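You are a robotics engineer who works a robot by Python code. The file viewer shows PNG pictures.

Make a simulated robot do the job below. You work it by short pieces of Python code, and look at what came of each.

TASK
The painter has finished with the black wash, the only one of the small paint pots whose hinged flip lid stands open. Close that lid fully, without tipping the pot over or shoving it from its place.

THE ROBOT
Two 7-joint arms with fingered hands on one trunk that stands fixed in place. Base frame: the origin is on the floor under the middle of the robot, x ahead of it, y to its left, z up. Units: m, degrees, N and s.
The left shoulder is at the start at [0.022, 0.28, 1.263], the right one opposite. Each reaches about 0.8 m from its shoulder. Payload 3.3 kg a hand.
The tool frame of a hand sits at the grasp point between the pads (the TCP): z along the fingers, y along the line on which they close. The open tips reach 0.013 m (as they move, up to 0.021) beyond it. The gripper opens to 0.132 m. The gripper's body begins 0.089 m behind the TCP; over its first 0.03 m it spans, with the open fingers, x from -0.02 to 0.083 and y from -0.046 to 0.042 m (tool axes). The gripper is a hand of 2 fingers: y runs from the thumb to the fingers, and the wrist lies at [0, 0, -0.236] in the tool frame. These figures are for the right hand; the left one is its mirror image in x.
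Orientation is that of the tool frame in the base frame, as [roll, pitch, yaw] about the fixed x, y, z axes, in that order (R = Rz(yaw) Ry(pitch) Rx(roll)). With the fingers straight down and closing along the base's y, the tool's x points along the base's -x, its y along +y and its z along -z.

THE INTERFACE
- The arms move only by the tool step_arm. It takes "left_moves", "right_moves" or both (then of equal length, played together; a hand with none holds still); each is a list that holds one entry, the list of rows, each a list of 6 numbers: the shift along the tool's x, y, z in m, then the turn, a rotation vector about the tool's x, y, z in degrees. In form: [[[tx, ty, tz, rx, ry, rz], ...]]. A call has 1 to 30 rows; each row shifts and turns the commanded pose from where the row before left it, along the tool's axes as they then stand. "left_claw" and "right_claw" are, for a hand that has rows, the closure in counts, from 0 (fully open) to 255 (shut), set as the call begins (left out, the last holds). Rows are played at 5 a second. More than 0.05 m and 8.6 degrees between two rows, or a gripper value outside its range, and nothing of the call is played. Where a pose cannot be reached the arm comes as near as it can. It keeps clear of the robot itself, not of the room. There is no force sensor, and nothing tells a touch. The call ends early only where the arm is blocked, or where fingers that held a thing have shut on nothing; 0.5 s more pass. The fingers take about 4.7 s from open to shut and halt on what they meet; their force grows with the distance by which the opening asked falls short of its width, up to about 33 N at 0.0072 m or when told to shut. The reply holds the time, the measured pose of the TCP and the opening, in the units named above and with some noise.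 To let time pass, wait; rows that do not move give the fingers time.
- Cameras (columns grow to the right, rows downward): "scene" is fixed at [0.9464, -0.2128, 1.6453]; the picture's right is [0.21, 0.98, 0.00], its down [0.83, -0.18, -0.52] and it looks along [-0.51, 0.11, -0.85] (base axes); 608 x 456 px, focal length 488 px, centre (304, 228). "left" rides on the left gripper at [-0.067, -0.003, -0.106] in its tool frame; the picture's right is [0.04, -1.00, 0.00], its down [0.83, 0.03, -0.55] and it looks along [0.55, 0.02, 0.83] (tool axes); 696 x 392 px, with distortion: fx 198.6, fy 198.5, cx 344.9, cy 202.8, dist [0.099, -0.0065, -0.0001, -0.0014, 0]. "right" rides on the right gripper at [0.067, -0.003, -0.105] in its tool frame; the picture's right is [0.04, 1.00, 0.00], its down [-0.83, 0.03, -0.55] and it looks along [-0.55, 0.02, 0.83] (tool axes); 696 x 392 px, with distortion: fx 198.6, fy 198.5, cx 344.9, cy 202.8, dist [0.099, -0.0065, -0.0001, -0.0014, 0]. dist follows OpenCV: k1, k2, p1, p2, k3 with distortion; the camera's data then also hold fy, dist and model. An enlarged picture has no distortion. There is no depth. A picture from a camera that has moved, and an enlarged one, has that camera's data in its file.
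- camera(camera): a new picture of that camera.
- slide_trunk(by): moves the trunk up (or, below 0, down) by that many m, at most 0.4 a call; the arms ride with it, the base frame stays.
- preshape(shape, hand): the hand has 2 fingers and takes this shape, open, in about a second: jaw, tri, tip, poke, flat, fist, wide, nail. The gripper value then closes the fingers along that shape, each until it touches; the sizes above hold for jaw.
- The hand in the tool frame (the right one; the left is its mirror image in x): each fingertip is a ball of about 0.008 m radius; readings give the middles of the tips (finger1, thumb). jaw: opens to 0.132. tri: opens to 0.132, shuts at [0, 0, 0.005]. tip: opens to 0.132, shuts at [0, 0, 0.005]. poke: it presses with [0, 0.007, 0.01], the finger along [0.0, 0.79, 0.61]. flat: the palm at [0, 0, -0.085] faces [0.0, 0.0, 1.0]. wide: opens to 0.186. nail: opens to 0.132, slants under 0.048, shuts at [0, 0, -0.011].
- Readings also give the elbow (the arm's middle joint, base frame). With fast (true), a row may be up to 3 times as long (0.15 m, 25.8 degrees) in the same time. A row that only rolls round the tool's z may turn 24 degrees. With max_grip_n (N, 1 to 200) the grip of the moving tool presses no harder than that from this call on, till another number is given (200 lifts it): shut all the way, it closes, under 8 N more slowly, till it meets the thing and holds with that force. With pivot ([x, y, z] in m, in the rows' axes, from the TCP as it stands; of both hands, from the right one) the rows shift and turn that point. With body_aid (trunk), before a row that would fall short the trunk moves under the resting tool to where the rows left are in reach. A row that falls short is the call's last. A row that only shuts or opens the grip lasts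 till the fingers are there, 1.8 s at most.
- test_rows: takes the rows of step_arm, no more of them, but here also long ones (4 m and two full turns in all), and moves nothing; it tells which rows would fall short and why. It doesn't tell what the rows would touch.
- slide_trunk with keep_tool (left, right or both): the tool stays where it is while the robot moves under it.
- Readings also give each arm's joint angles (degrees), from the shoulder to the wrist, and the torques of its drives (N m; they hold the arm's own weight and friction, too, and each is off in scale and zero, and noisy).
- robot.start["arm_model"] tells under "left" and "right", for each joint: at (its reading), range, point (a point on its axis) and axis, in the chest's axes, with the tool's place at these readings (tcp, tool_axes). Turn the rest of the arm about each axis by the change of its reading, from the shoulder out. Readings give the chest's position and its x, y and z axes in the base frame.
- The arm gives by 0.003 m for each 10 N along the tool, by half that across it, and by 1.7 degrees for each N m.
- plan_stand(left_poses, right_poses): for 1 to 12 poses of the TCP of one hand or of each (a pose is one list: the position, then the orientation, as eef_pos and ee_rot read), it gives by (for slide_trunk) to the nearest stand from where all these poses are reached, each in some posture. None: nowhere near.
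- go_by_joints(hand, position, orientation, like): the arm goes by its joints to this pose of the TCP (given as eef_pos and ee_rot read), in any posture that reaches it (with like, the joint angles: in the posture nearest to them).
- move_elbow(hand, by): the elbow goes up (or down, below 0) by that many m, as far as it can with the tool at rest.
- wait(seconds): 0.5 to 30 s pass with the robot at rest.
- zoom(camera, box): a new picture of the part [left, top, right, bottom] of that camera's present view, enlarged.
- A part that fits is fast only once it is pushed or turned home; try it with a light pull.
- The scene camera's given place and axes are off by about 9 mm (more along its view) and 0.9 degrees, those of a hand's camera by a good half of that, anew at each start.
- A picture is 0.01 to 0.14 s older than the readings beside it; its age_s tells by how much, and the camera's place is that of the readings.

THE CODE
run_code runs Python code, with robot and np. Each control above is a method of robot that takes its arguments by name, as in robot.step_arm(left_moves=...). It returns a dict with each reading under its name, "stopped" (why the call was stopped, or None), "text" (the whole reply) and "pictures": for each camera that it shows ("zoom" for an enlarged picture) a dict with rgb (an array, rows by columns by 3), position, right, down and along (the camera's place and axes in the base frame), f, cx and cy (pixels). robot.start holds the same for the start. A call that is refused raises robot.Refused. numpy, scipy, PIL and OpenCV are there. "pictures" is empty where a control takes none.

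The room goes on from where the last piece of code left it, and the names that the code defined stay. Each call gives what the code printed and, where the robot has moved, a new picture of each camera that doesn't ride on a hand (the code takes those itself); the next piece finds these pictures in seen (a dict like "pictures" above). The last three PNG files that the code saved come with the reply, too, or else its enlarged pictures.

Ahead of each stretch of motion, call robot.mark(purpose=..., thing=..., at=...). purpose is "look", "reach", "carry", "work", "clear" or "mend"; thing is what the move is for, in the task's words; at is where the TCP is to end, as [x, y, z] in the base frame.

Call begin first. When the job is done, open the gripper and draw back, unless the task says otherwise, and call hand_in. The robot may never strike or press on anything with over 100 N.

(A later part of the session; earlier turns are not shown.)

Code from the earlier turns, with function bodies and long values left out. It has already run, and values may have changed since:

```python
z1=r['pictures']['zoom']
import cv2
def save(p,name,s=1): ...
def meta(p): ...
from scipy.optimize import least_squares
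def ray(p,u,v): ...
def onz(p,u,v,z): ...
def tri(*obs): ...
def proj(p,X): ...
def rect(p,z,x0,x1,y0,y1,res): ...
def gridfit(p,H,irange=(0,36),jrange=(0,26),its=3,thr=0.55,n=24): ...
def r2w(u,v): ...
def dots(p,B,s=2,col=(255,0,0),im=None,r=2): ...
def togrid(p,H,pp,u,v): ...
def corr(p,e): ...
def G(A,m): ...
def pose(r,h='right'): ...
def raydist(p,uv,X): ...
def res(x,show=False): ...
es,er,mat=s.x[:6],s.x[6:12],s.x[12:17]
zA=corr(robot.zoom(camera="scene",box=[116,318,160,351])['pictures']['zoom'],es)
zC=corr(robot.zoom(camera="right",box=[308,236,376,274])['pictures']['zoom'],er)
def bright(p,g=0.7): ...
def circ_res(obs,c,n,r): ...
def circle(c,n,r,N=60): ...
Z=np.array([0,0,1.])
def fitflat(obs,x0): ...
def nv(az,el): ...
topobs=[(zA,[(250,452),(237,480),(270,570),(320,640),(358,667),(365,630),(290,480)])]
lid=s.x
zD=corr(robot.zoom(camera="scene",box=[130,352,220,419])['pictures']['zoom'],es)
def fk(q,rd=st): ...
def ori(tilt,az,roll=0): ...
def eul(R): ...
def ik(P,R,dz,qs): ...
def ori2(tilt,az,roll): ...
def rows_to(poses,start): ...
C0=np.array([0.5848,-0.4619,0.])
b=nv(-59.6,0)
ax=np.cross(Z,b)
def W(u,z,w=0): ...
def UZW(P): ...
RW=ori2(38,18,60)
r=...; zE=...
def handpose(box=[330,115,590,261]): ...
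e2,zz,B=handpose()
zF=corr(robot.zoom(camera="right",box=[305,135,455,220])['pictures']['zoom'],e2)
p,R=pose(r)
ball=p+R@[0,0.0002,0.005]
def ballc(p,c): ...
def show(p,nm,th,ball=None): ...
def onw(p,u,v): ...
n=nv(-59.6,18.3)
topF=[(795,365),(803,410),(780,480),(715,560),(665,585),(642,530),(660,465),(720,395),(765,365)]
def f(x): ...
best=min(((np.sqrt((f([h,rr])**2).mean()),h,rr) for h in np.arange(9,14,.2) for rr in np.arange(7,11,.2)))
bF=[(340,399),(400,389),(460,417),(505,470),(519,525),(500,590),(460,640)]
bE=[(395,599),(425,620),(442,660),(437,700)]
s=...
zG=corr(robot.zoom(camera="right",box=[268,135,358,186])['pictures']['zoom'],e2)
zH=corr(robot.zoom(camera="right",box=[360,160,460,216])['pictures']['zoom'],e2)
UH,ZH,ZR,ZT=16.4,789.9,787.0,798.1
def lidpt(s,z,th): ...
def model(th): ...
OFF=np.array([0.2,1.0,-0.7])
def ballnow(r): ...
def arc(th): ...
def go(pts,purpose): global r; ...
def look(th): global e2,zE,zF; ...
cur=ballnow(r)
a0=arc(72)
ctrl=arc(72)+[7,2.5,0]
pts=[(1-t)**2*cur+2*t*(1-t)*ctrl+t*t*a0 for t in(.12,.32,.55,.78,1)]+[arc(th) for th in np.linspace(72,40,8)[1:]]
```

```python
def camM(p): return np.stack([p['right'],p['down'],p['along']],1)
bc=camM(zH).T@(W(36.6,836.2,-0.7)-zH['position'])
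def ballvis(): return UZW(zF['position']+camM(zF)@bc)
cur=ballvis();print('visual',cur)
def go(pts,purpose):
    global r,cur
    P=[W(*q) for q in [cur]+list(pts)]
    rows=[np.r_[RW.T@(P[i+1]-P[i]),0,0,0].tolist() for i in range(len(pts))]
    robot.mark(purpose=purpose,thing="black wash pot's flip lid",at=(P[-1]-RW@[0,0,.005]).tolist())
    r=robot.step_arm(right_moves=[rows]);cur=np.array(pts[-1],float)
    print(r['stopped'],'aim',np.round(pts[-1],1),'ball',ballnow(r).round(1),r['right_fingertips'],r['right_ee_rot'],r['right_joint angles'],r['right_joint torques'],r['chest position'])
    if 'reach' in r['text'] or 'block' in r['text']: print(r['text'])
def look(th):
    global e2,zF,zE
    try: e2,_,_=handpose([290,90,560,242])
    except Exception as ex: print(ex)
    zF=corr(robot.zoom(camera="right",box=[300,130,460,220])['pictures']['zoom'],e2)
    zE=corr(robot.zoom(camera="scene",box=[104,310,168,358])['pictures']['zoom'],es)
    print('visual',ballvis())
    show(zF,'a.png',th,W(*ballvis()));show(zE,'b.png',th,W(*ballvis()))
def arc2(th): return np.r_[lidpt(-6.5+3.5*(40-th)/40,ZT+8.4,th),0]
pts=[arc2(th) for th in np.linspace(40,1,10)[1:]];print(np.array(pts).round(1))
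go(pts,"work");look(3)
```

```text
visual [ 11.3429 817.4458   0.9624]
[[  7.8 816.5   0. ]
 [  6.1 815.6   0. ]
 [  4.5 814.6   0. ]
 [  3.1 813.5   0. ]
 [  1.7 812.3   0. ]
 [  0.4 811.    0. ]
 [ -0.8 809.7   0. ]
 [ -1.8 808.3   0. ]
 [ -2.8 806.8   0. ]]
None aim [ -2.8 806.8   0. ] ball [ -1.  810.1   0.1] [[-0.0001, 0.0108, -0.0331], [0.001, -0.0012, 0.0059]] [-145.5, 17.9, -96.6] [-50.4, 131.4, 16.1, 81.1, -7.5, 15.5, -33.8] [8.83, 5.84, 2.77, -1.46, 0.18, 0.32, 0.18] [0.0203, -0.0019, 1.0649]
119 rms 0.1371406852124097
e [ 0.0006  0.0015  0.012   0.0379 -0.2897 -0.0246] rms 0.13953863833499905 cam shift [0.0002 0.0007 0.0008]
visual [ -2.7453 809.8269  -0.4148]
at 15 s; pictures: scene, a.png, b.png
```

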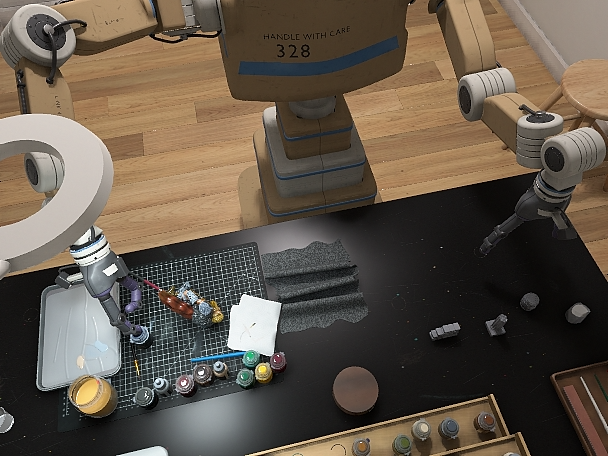

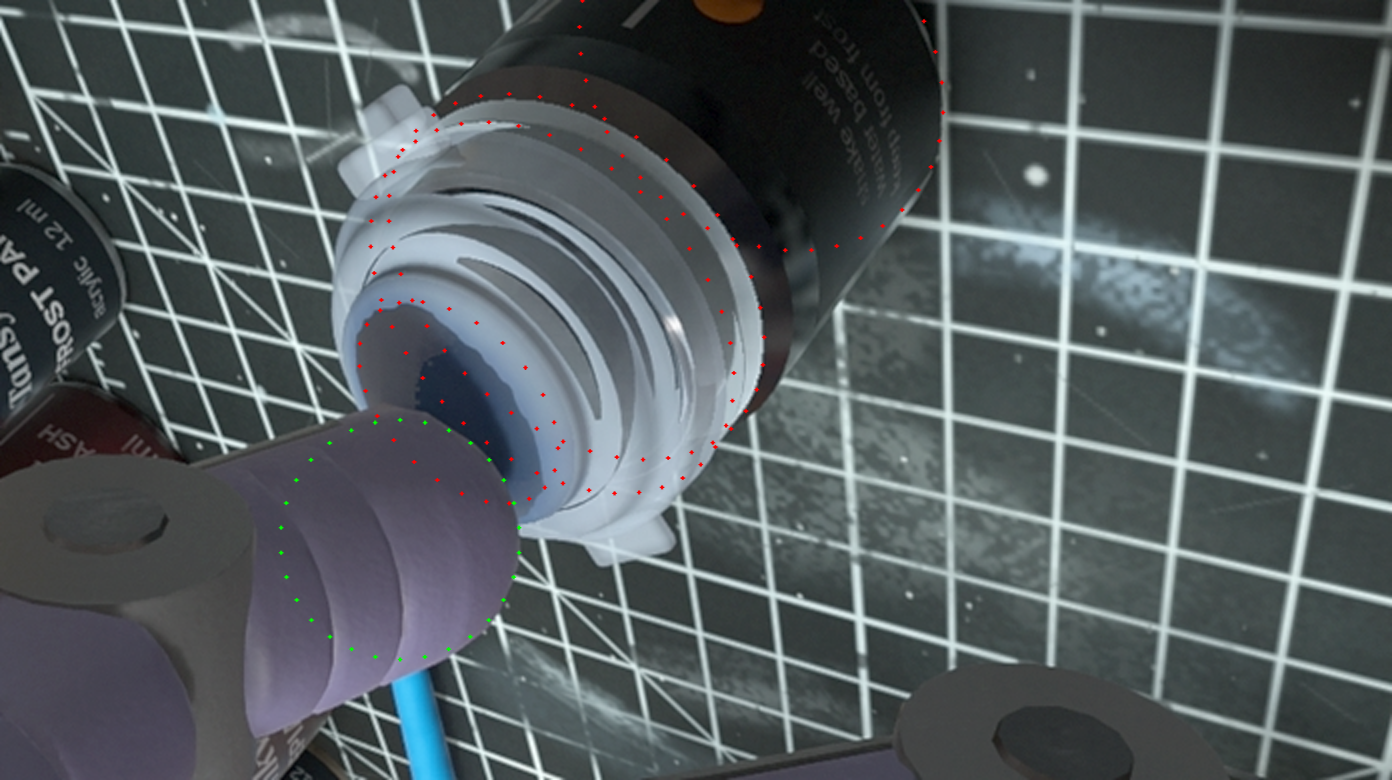

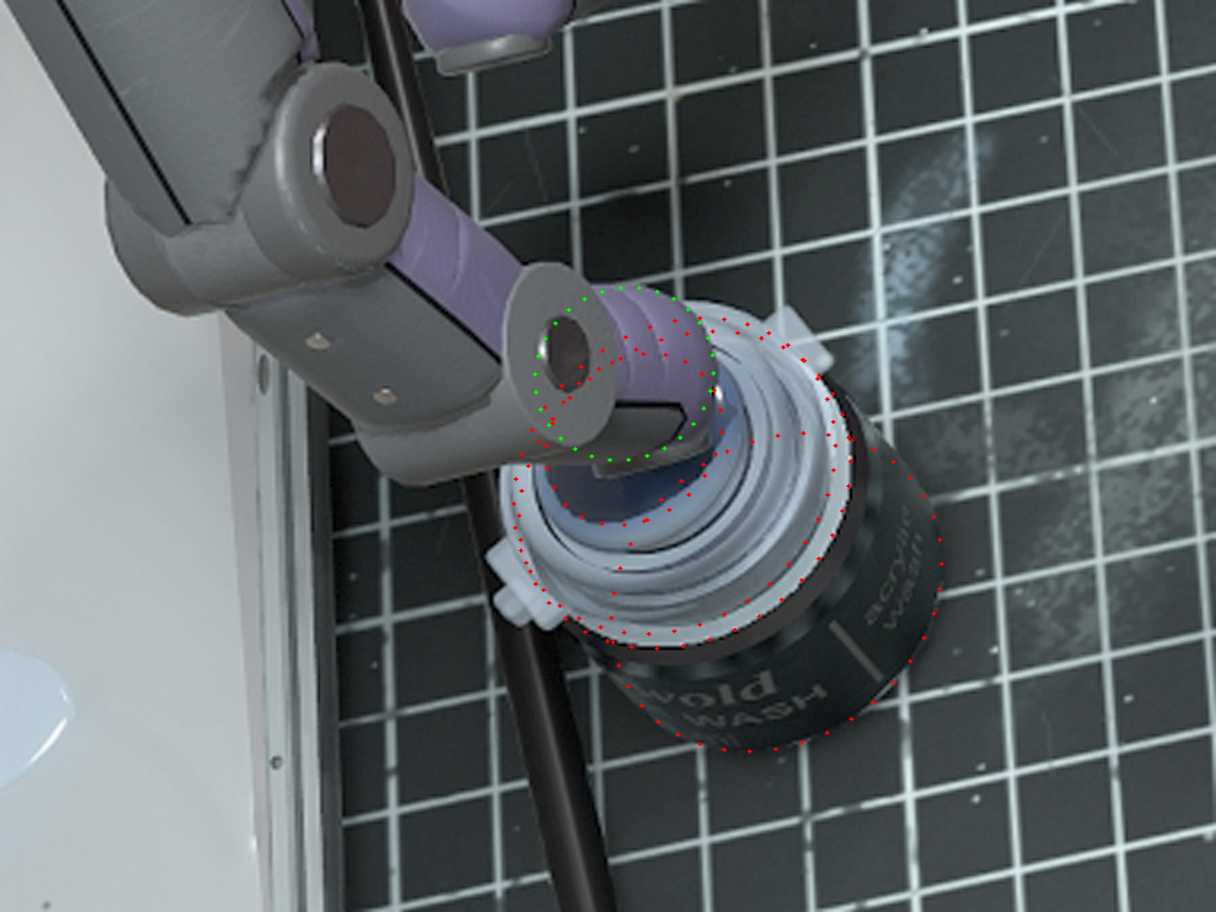

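```python
def force(r,t0=np.array([12.45,6.58,3.8,-2.8,.85,-.22,.17])):
    q=np.array(r['right_joint angles']);J=np.zeros((3,7))
    def tip(q): p,R,_=fk(q,r);return p+R@[0,0,.005]-[0,0,.008]
    for i in range(7):
        d=np.zeros(7);d[i]=.01;J[:,i]=(tip(q+d)-tip(q))/np.radians(.01)
    w=1/np.array([.3,.3,.25,.2,.06,.08,.03]);dt=np.array(r['right_joint torques'])-t0
    F=np.linalg.lstsq(J.T*w[:,None],dt*w,rcond=None)[0];return np.array([F@b,F[2],F@ax]).round(1),(J.T@F-dt).round(2)
print(force(r))
for a_,b_ in(((786,305),(672,548)),((833,360),(603,566))):
    X,e=tri((zE,a_[0]/2,a_[1]/2),(zF,b_[0]/2,b_[1]/2));print(UZW(X),e)
for a_,b_,c_ in(((312,514),(713,703),(383,447)),((325,572),(636,697),(392,491))):
    print('smoke',tri((zD,a_[0]/2,a_[1]/2),(zG,b_[0]/2,b_[1]/2),(zC,c_[0]/2,c_[1]/2)))
sm=fitflat([(zG,[(540,258),(660,317),(760,440),(796,540)]),(zC,[(262,361),(180,385),(350,392)]),(zD,[(200,733),(300,680),(333,600)])],[.6966,-.4584,.785,.0155])
refS=corr(robot.zoom(camera="scene",box=[116,318,160,351])['pictures']['zoom'],es)
refH=corr(robot.zoom(camera="right",box=[315,137,425,199])['pictures']['zoom'],e2)
save(bright(refS),'a.png',2);save(bright(refH),'b.png',2)
```

```text
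(array([-0.4, -6.5,  1.6]), array([ 0.37,  0.6 , -0.3 ,  0.24, -0.02, -0.06, -0.01]))
[-17.6546 794.1628  -3.8333] [0.0001, 0.0001]
[-17.8868 794.0561   3.9615] [0.0001, 0.0001]
smoke (array([ 0.6905, -0.4425,  0.7906]), [0.0001, 0.0002, 0.0002])
smoke (array([ 0.6984, -0.4413,  0.7911]), [0.0, 0.0002, 0.0002])
[ 0.6978 -0.4582  0.7837  0.0154] 0.31611650050347584
at 15 s; pictures: a.png, b.png
```

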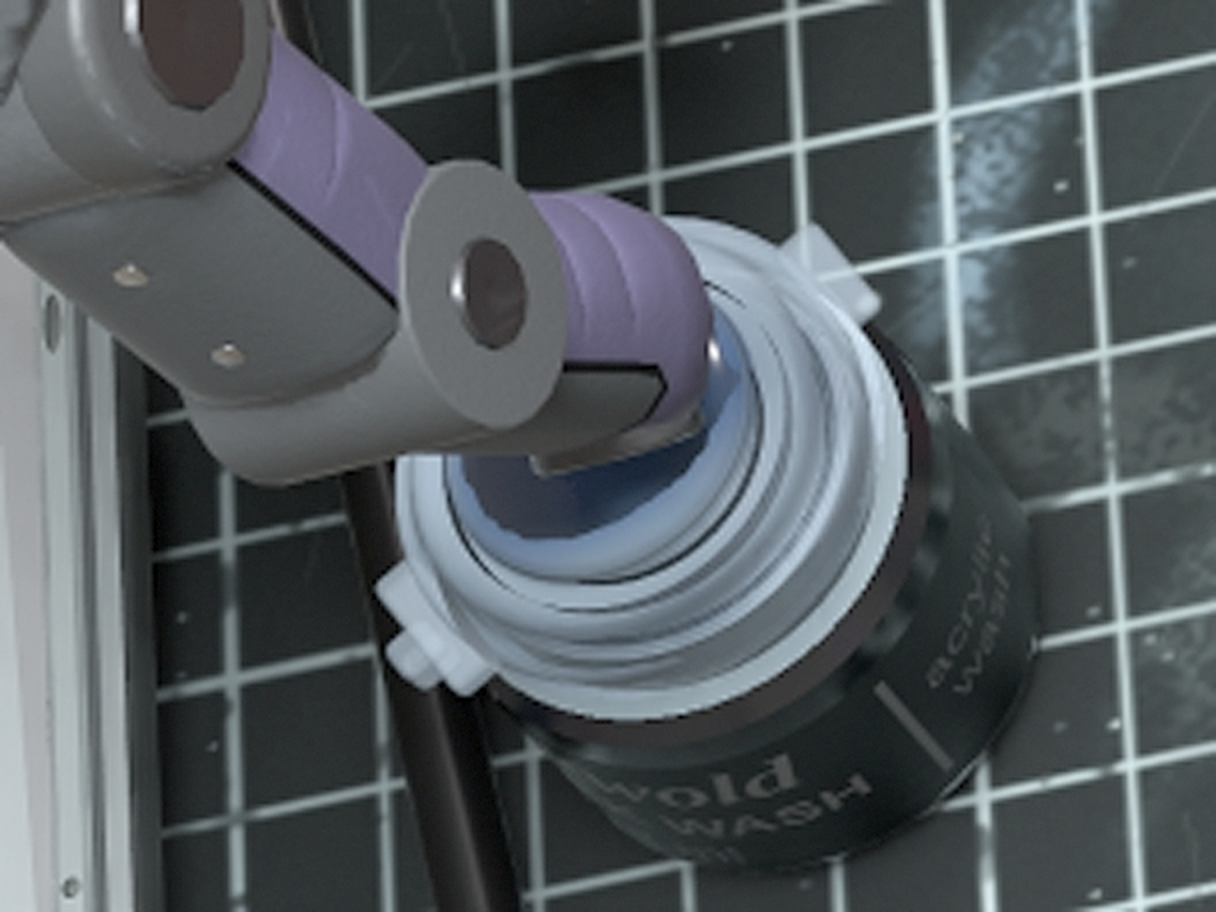

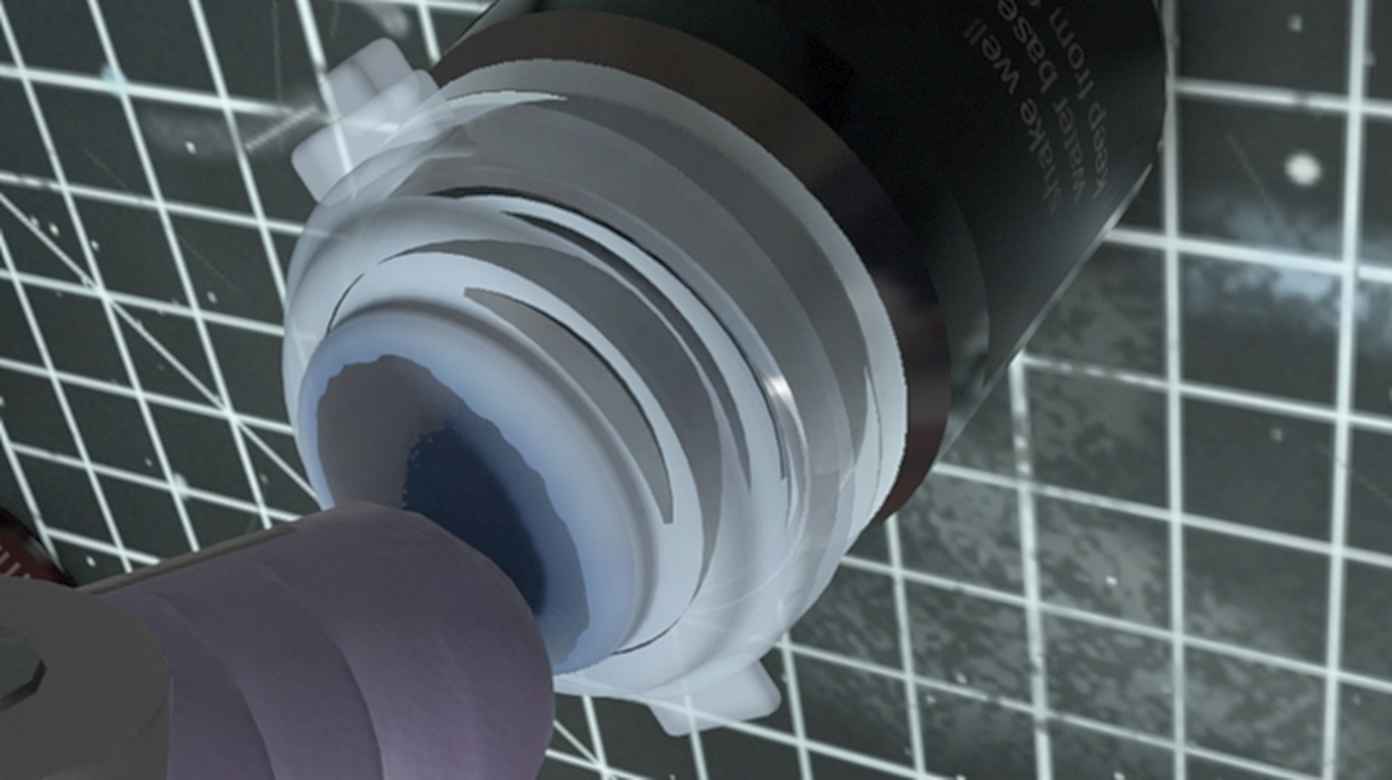

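```python
c=cur.copy()
go([c+np.array([-0.8,-5,-0.7])*k/5 for k in range(1,6)],"work");print(force(r));look(0)
s2=corr(robot.zoom(camera="scene",box=[116,318,160,351])['pictures']['zoom'],es);save(bright(s2),'c.png',2)
```

```text
None aim [ -3.6 801.8  -0.7] ball [ -3.2 810.1  -0.6] [[-0.0001, 0.0108, -0.0331], [-0.0001, -0.0008, 0.0038]] [-145.1, 17.9, -96.2] [-50.9, 131.4, 16.2, 81.0, -7.1, 15.1, -33.9] [5.51, 4.78, 0.34, 0.45, -0.9, 0.71, 0.17] [0.0198, -0.0015, 1.0649]
(array([ -0.5, -13.1,   1.6]), array([ 0.08,  1.02,  0.09, -0.19, -0.06,  0.03,  0.  ]))
117 rms 0.14222634181367816
e [-0.0001  0.0007  0.0119  0.0186 -0.2548  0.0722] rms 0.1460484549059782 cam shift [ 0.0009 -0.      0.0007]
visual [ -3.0339 808.451    0.0799]
at 17 s; pictures: scene, a.png, b.png, c.png
```

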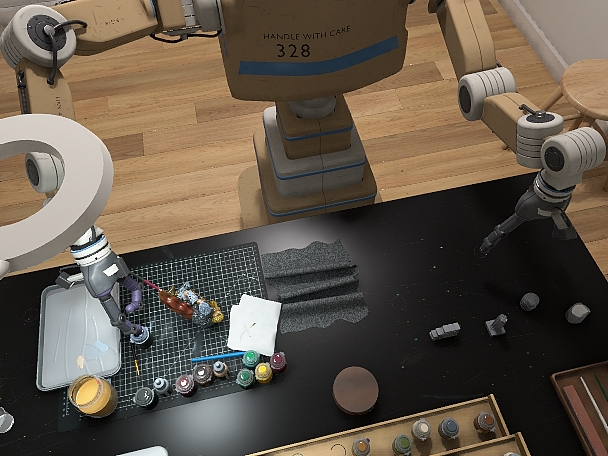

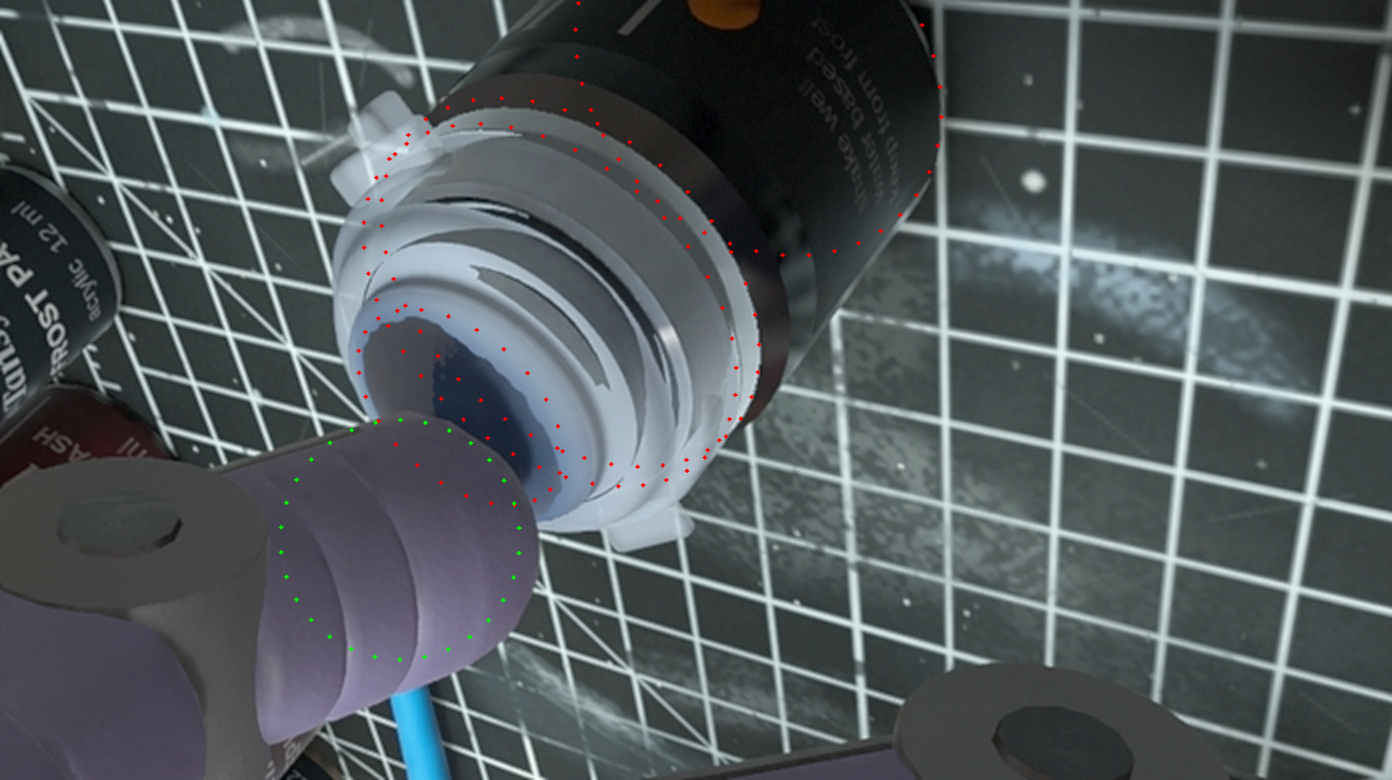

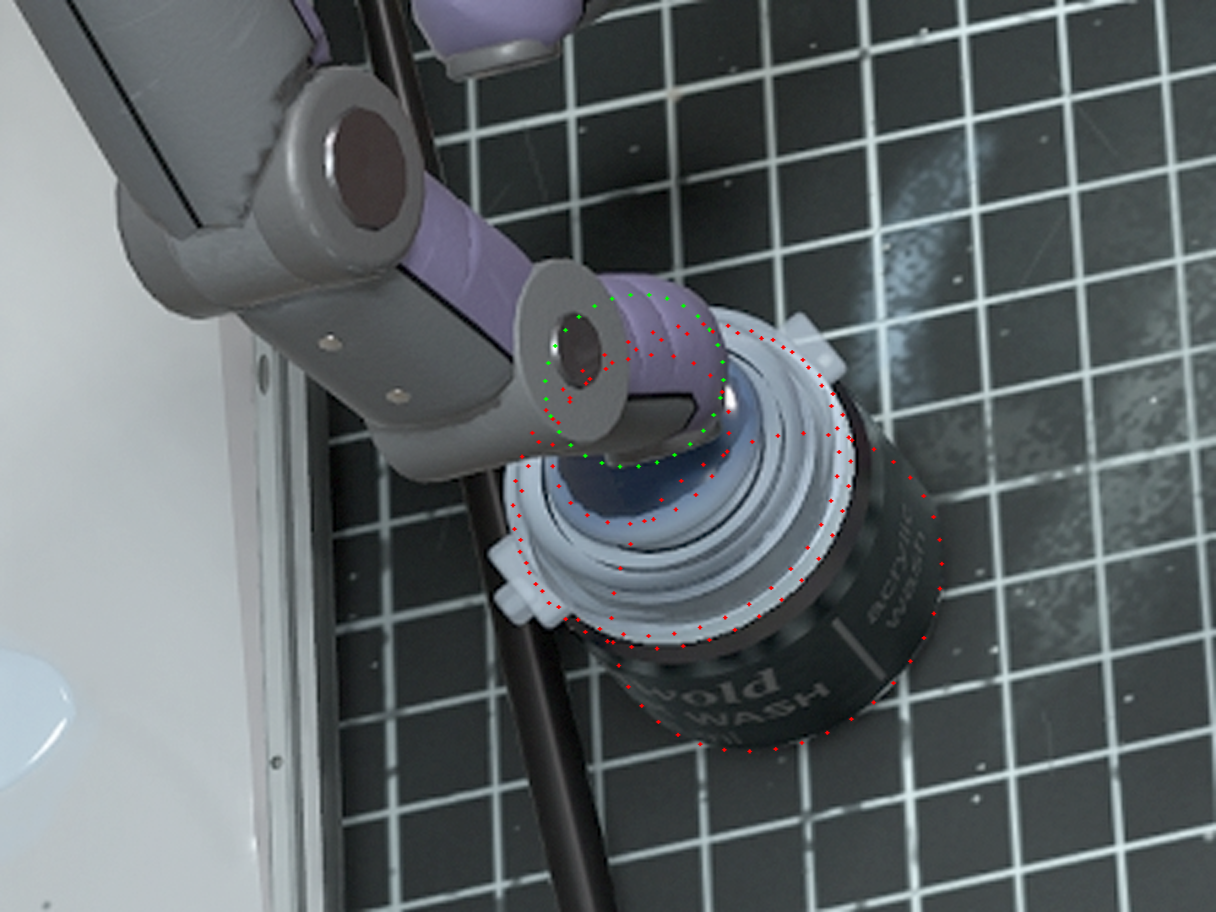

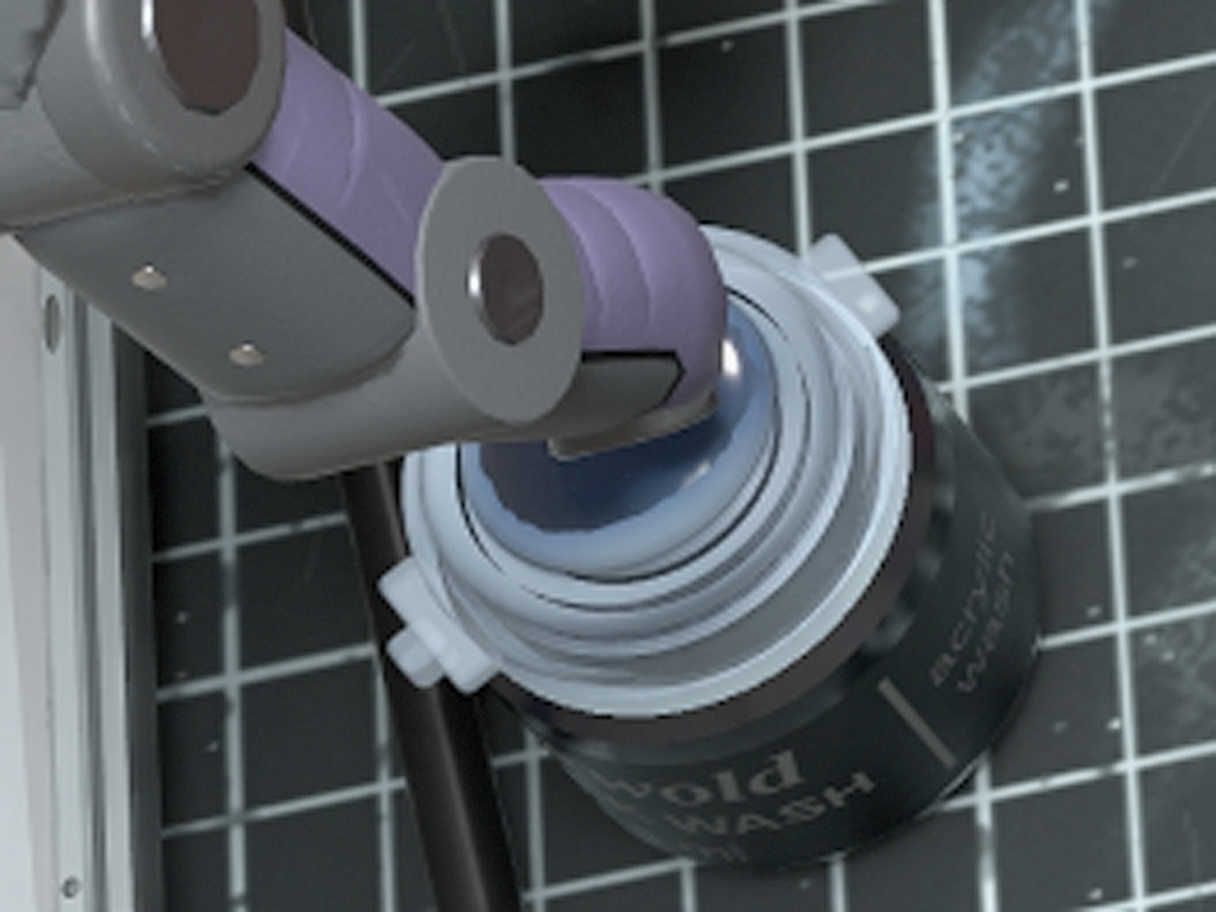

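```python
for a_,b_ in(((801,313),(691,533)),((845,371),(620,549))):
    X,e=tri((zE,a_[0]/2,a_[1]/2),(zF,b_[0]/2,b_[1]/2));print(UZW(X),e)
h2=corr(robot.zoom(camera="right",box=[315,137,425,199])['pictures']['zoom'],e2);save(bright(h2),'a.png',2)
u,v=proj(corr(robot.camera(camera='right')['pictures']['right'],e2),[.6975,-.4583,.785])[0]
g2=corr(robot.zoom(camera="right",box=[int(u-36),int(v-20),int(u+36),int(v+21)])['pictures']['zoom'],e2);save(bright(g2),'b.png',2)
```

```text
[-18.2005 790.9058  -3.8186] [0.0, 0.0]
[-18.1255 790.7637   3.9993] [0.0001, 0.0001]
at 17 s; pictures: a.png, b.png
```

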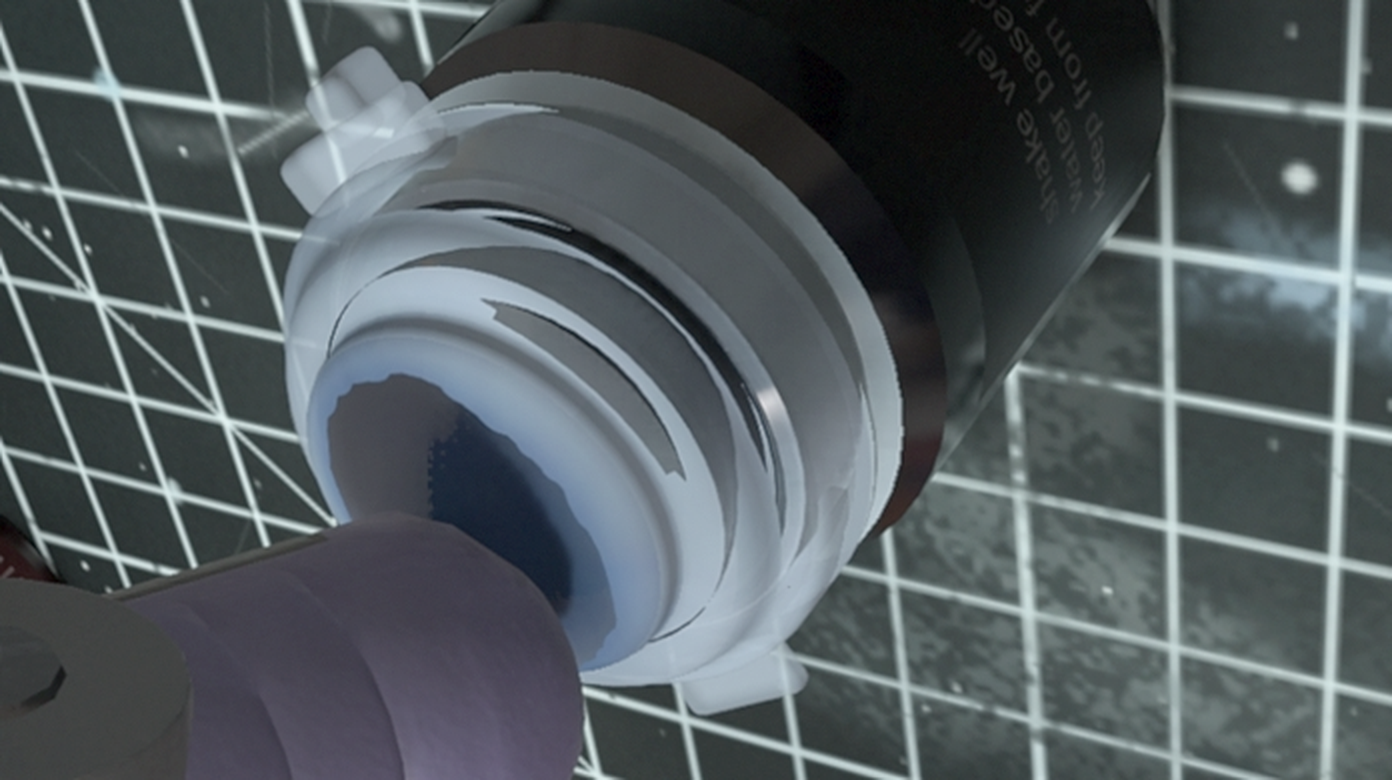

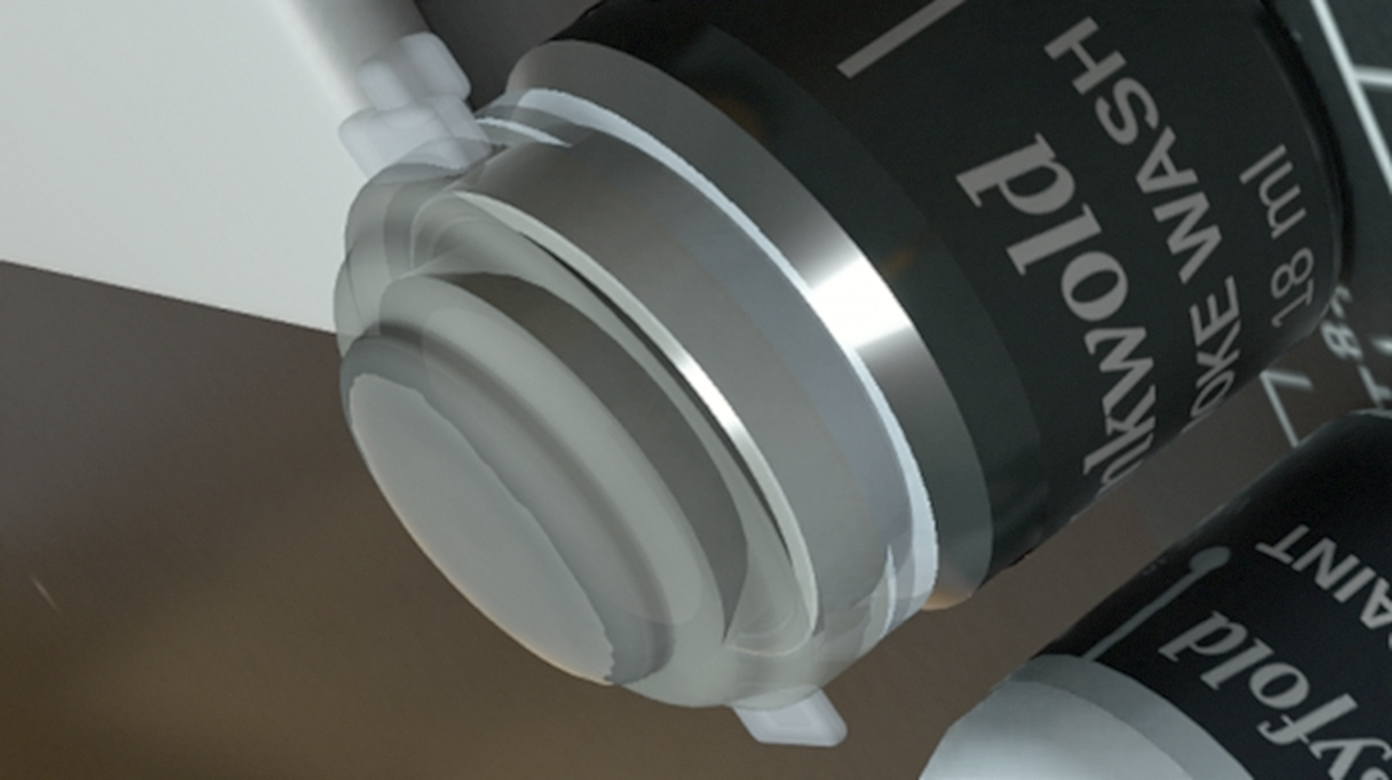

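```python
c=cur.copy()
pts=[c+np.array(d) for d in([.3,2,.3],[.7,4.5,.6],[.9,8,.7],[1,14,.7])]
a0=pts[-1];E=UZW([.535,-.485,.895]);ct=a0+[2,45,0]
pts+=[(1-t)**2*a0+2*t*(1-t)*ct+t*t*E for t in(.12,.28,.46,.64,.8,.93,1)]
go(pts,"clear")
e2,_,_=handpose([290,90,520,220])
s3=corr(robot.zoom(camera="scene",box=[116,318,160,351])['pictures']['zoom'],es);save(bright(s3),'a.png',2)
u,v=proj(corr(robot.camera(camera='right')['pictures']['right'],e2),W(0,783))[0]
h3=corr(robot.zoom(camera="right",box=[int(u-50),int(v-28),int(u+50),int(v+28)])['pictures']['zoom'],e2);save(bright(h3),'b.png',2)
T=np.array([W(-18.2,790.9,-3.8),W(-18.1,790.8,4.0)]);print(proj(s3,T)*2,proj(h3,T)*2)
save(np.hstack([z1['rgb'],robot.zoom(camera="scene",box=[20,230,320,455])['pictures']['zoom']['rgb']]),'c.png',1.3)
```

```text
None aim [ -5.3 895.  -54.6] ball [ -5.9 895.4 -56.3] [[-0.0001, 0.0108, -0.0331], [-0.0001, -0.0008, 0.0038]] [-145.6, 17.9, -96.4] [-24.6, 126.4, 5.6, 91.6, -18.5, 21.2, -37.7] [8.94, 10.32, 4.58, -3.47, 0.87, -0.12, 0.16] [0.0204, -0.0023, 1.0648]
195 rms 0.11999849733032471
e [-0.0003  0.002   0.0132  0.0417 -0.3438 -0.1539] rms 0.12867541401406674 cam shift [0.0015 0.0017 0.001 ]
[[833.8545 234.0512]
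 [898.1372 316.7673]] [[827.3815 618.6373]
 [756.764  652.4551]]
at 19 s; pictures: scene, a.png, b.png, c.png
```

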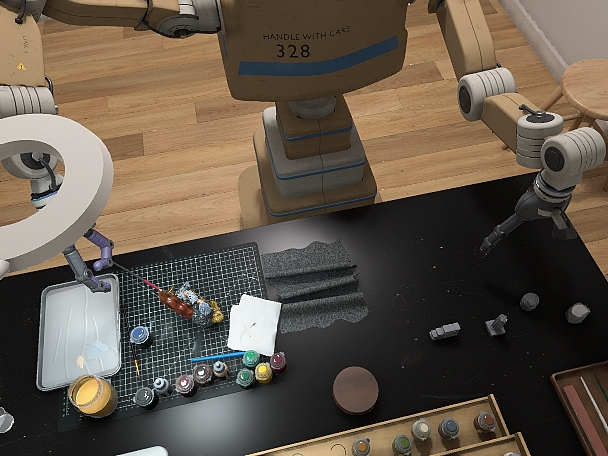

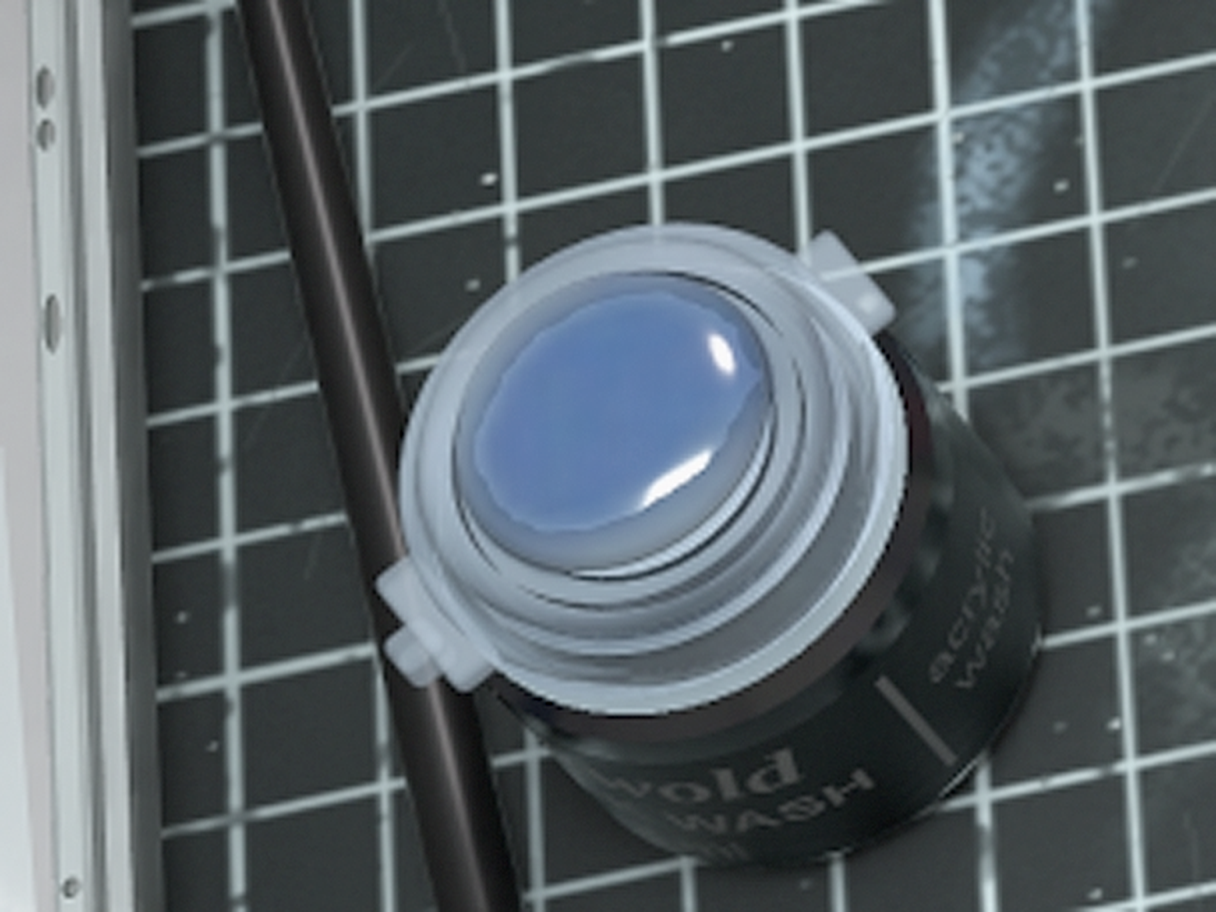

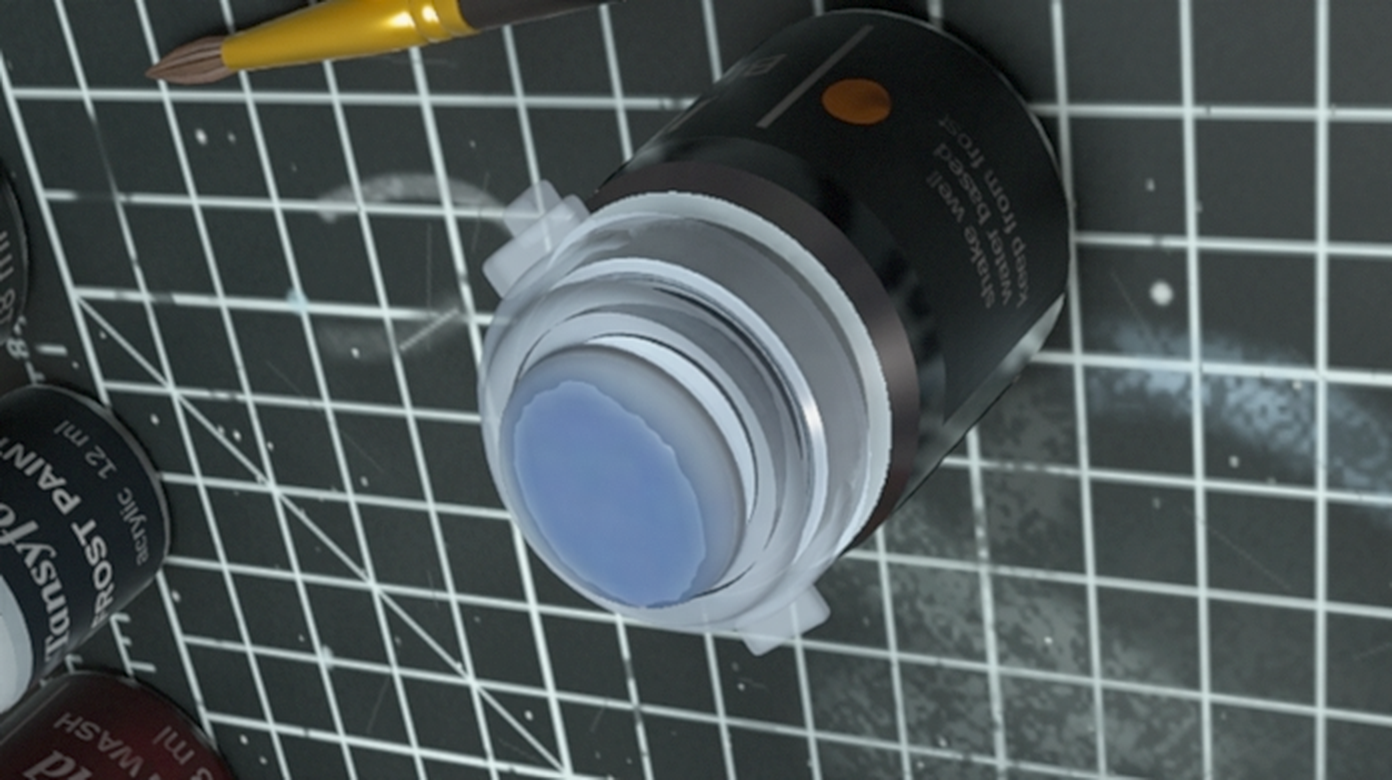

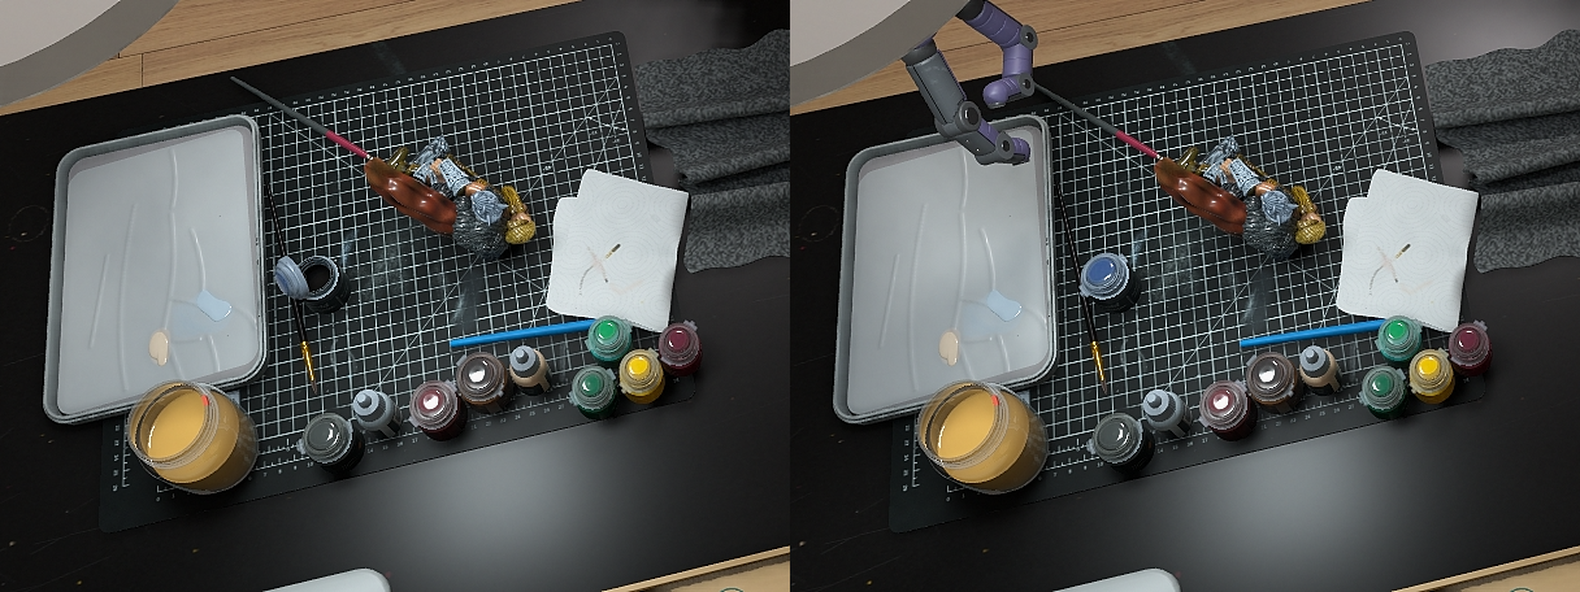

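```python
robot.mark(purpose="clear",thing="black wash pot's flip lid",at=list(r['right_eef_pos']))
r=robot.preshape(shape="jaw",hand="right");print(r['stopped'],r['right_opening'],r['right_eef_pos'],r['left_eef_pos'])
s4=corr(robot.zoom(camera="scene",box=[116,318,160,351])['pictures']['zoom'],es);save(np.hstack([bright(s3),bright(s4)]),'a.png')
```

```text
None 0.1292 [0.5311, -0.4854, 0.8967] [0.5786, 0.2804, 0.8262]
at 20 s; pictures: scene, a.png
```

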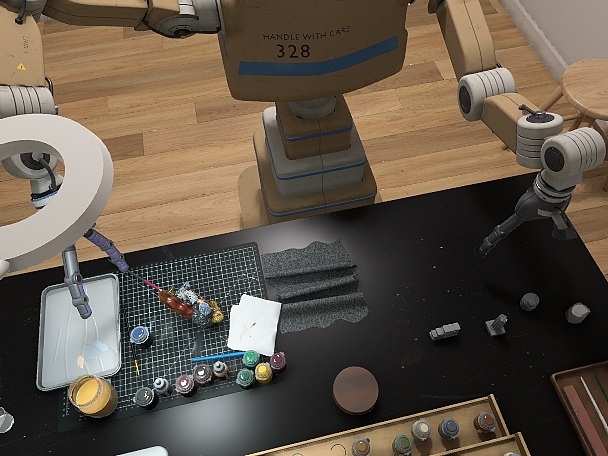

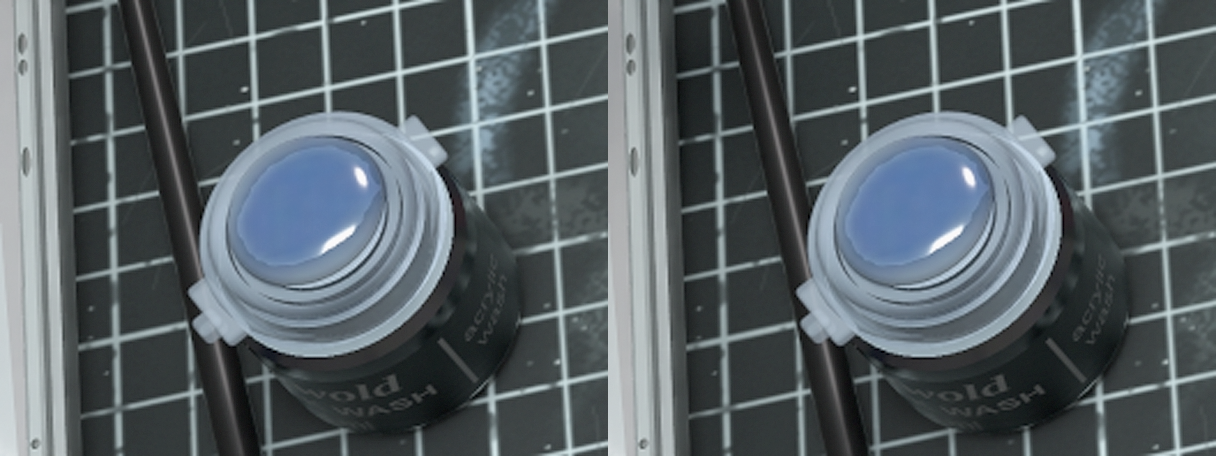

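Request:
hand_in()

```text
Handed in.
```

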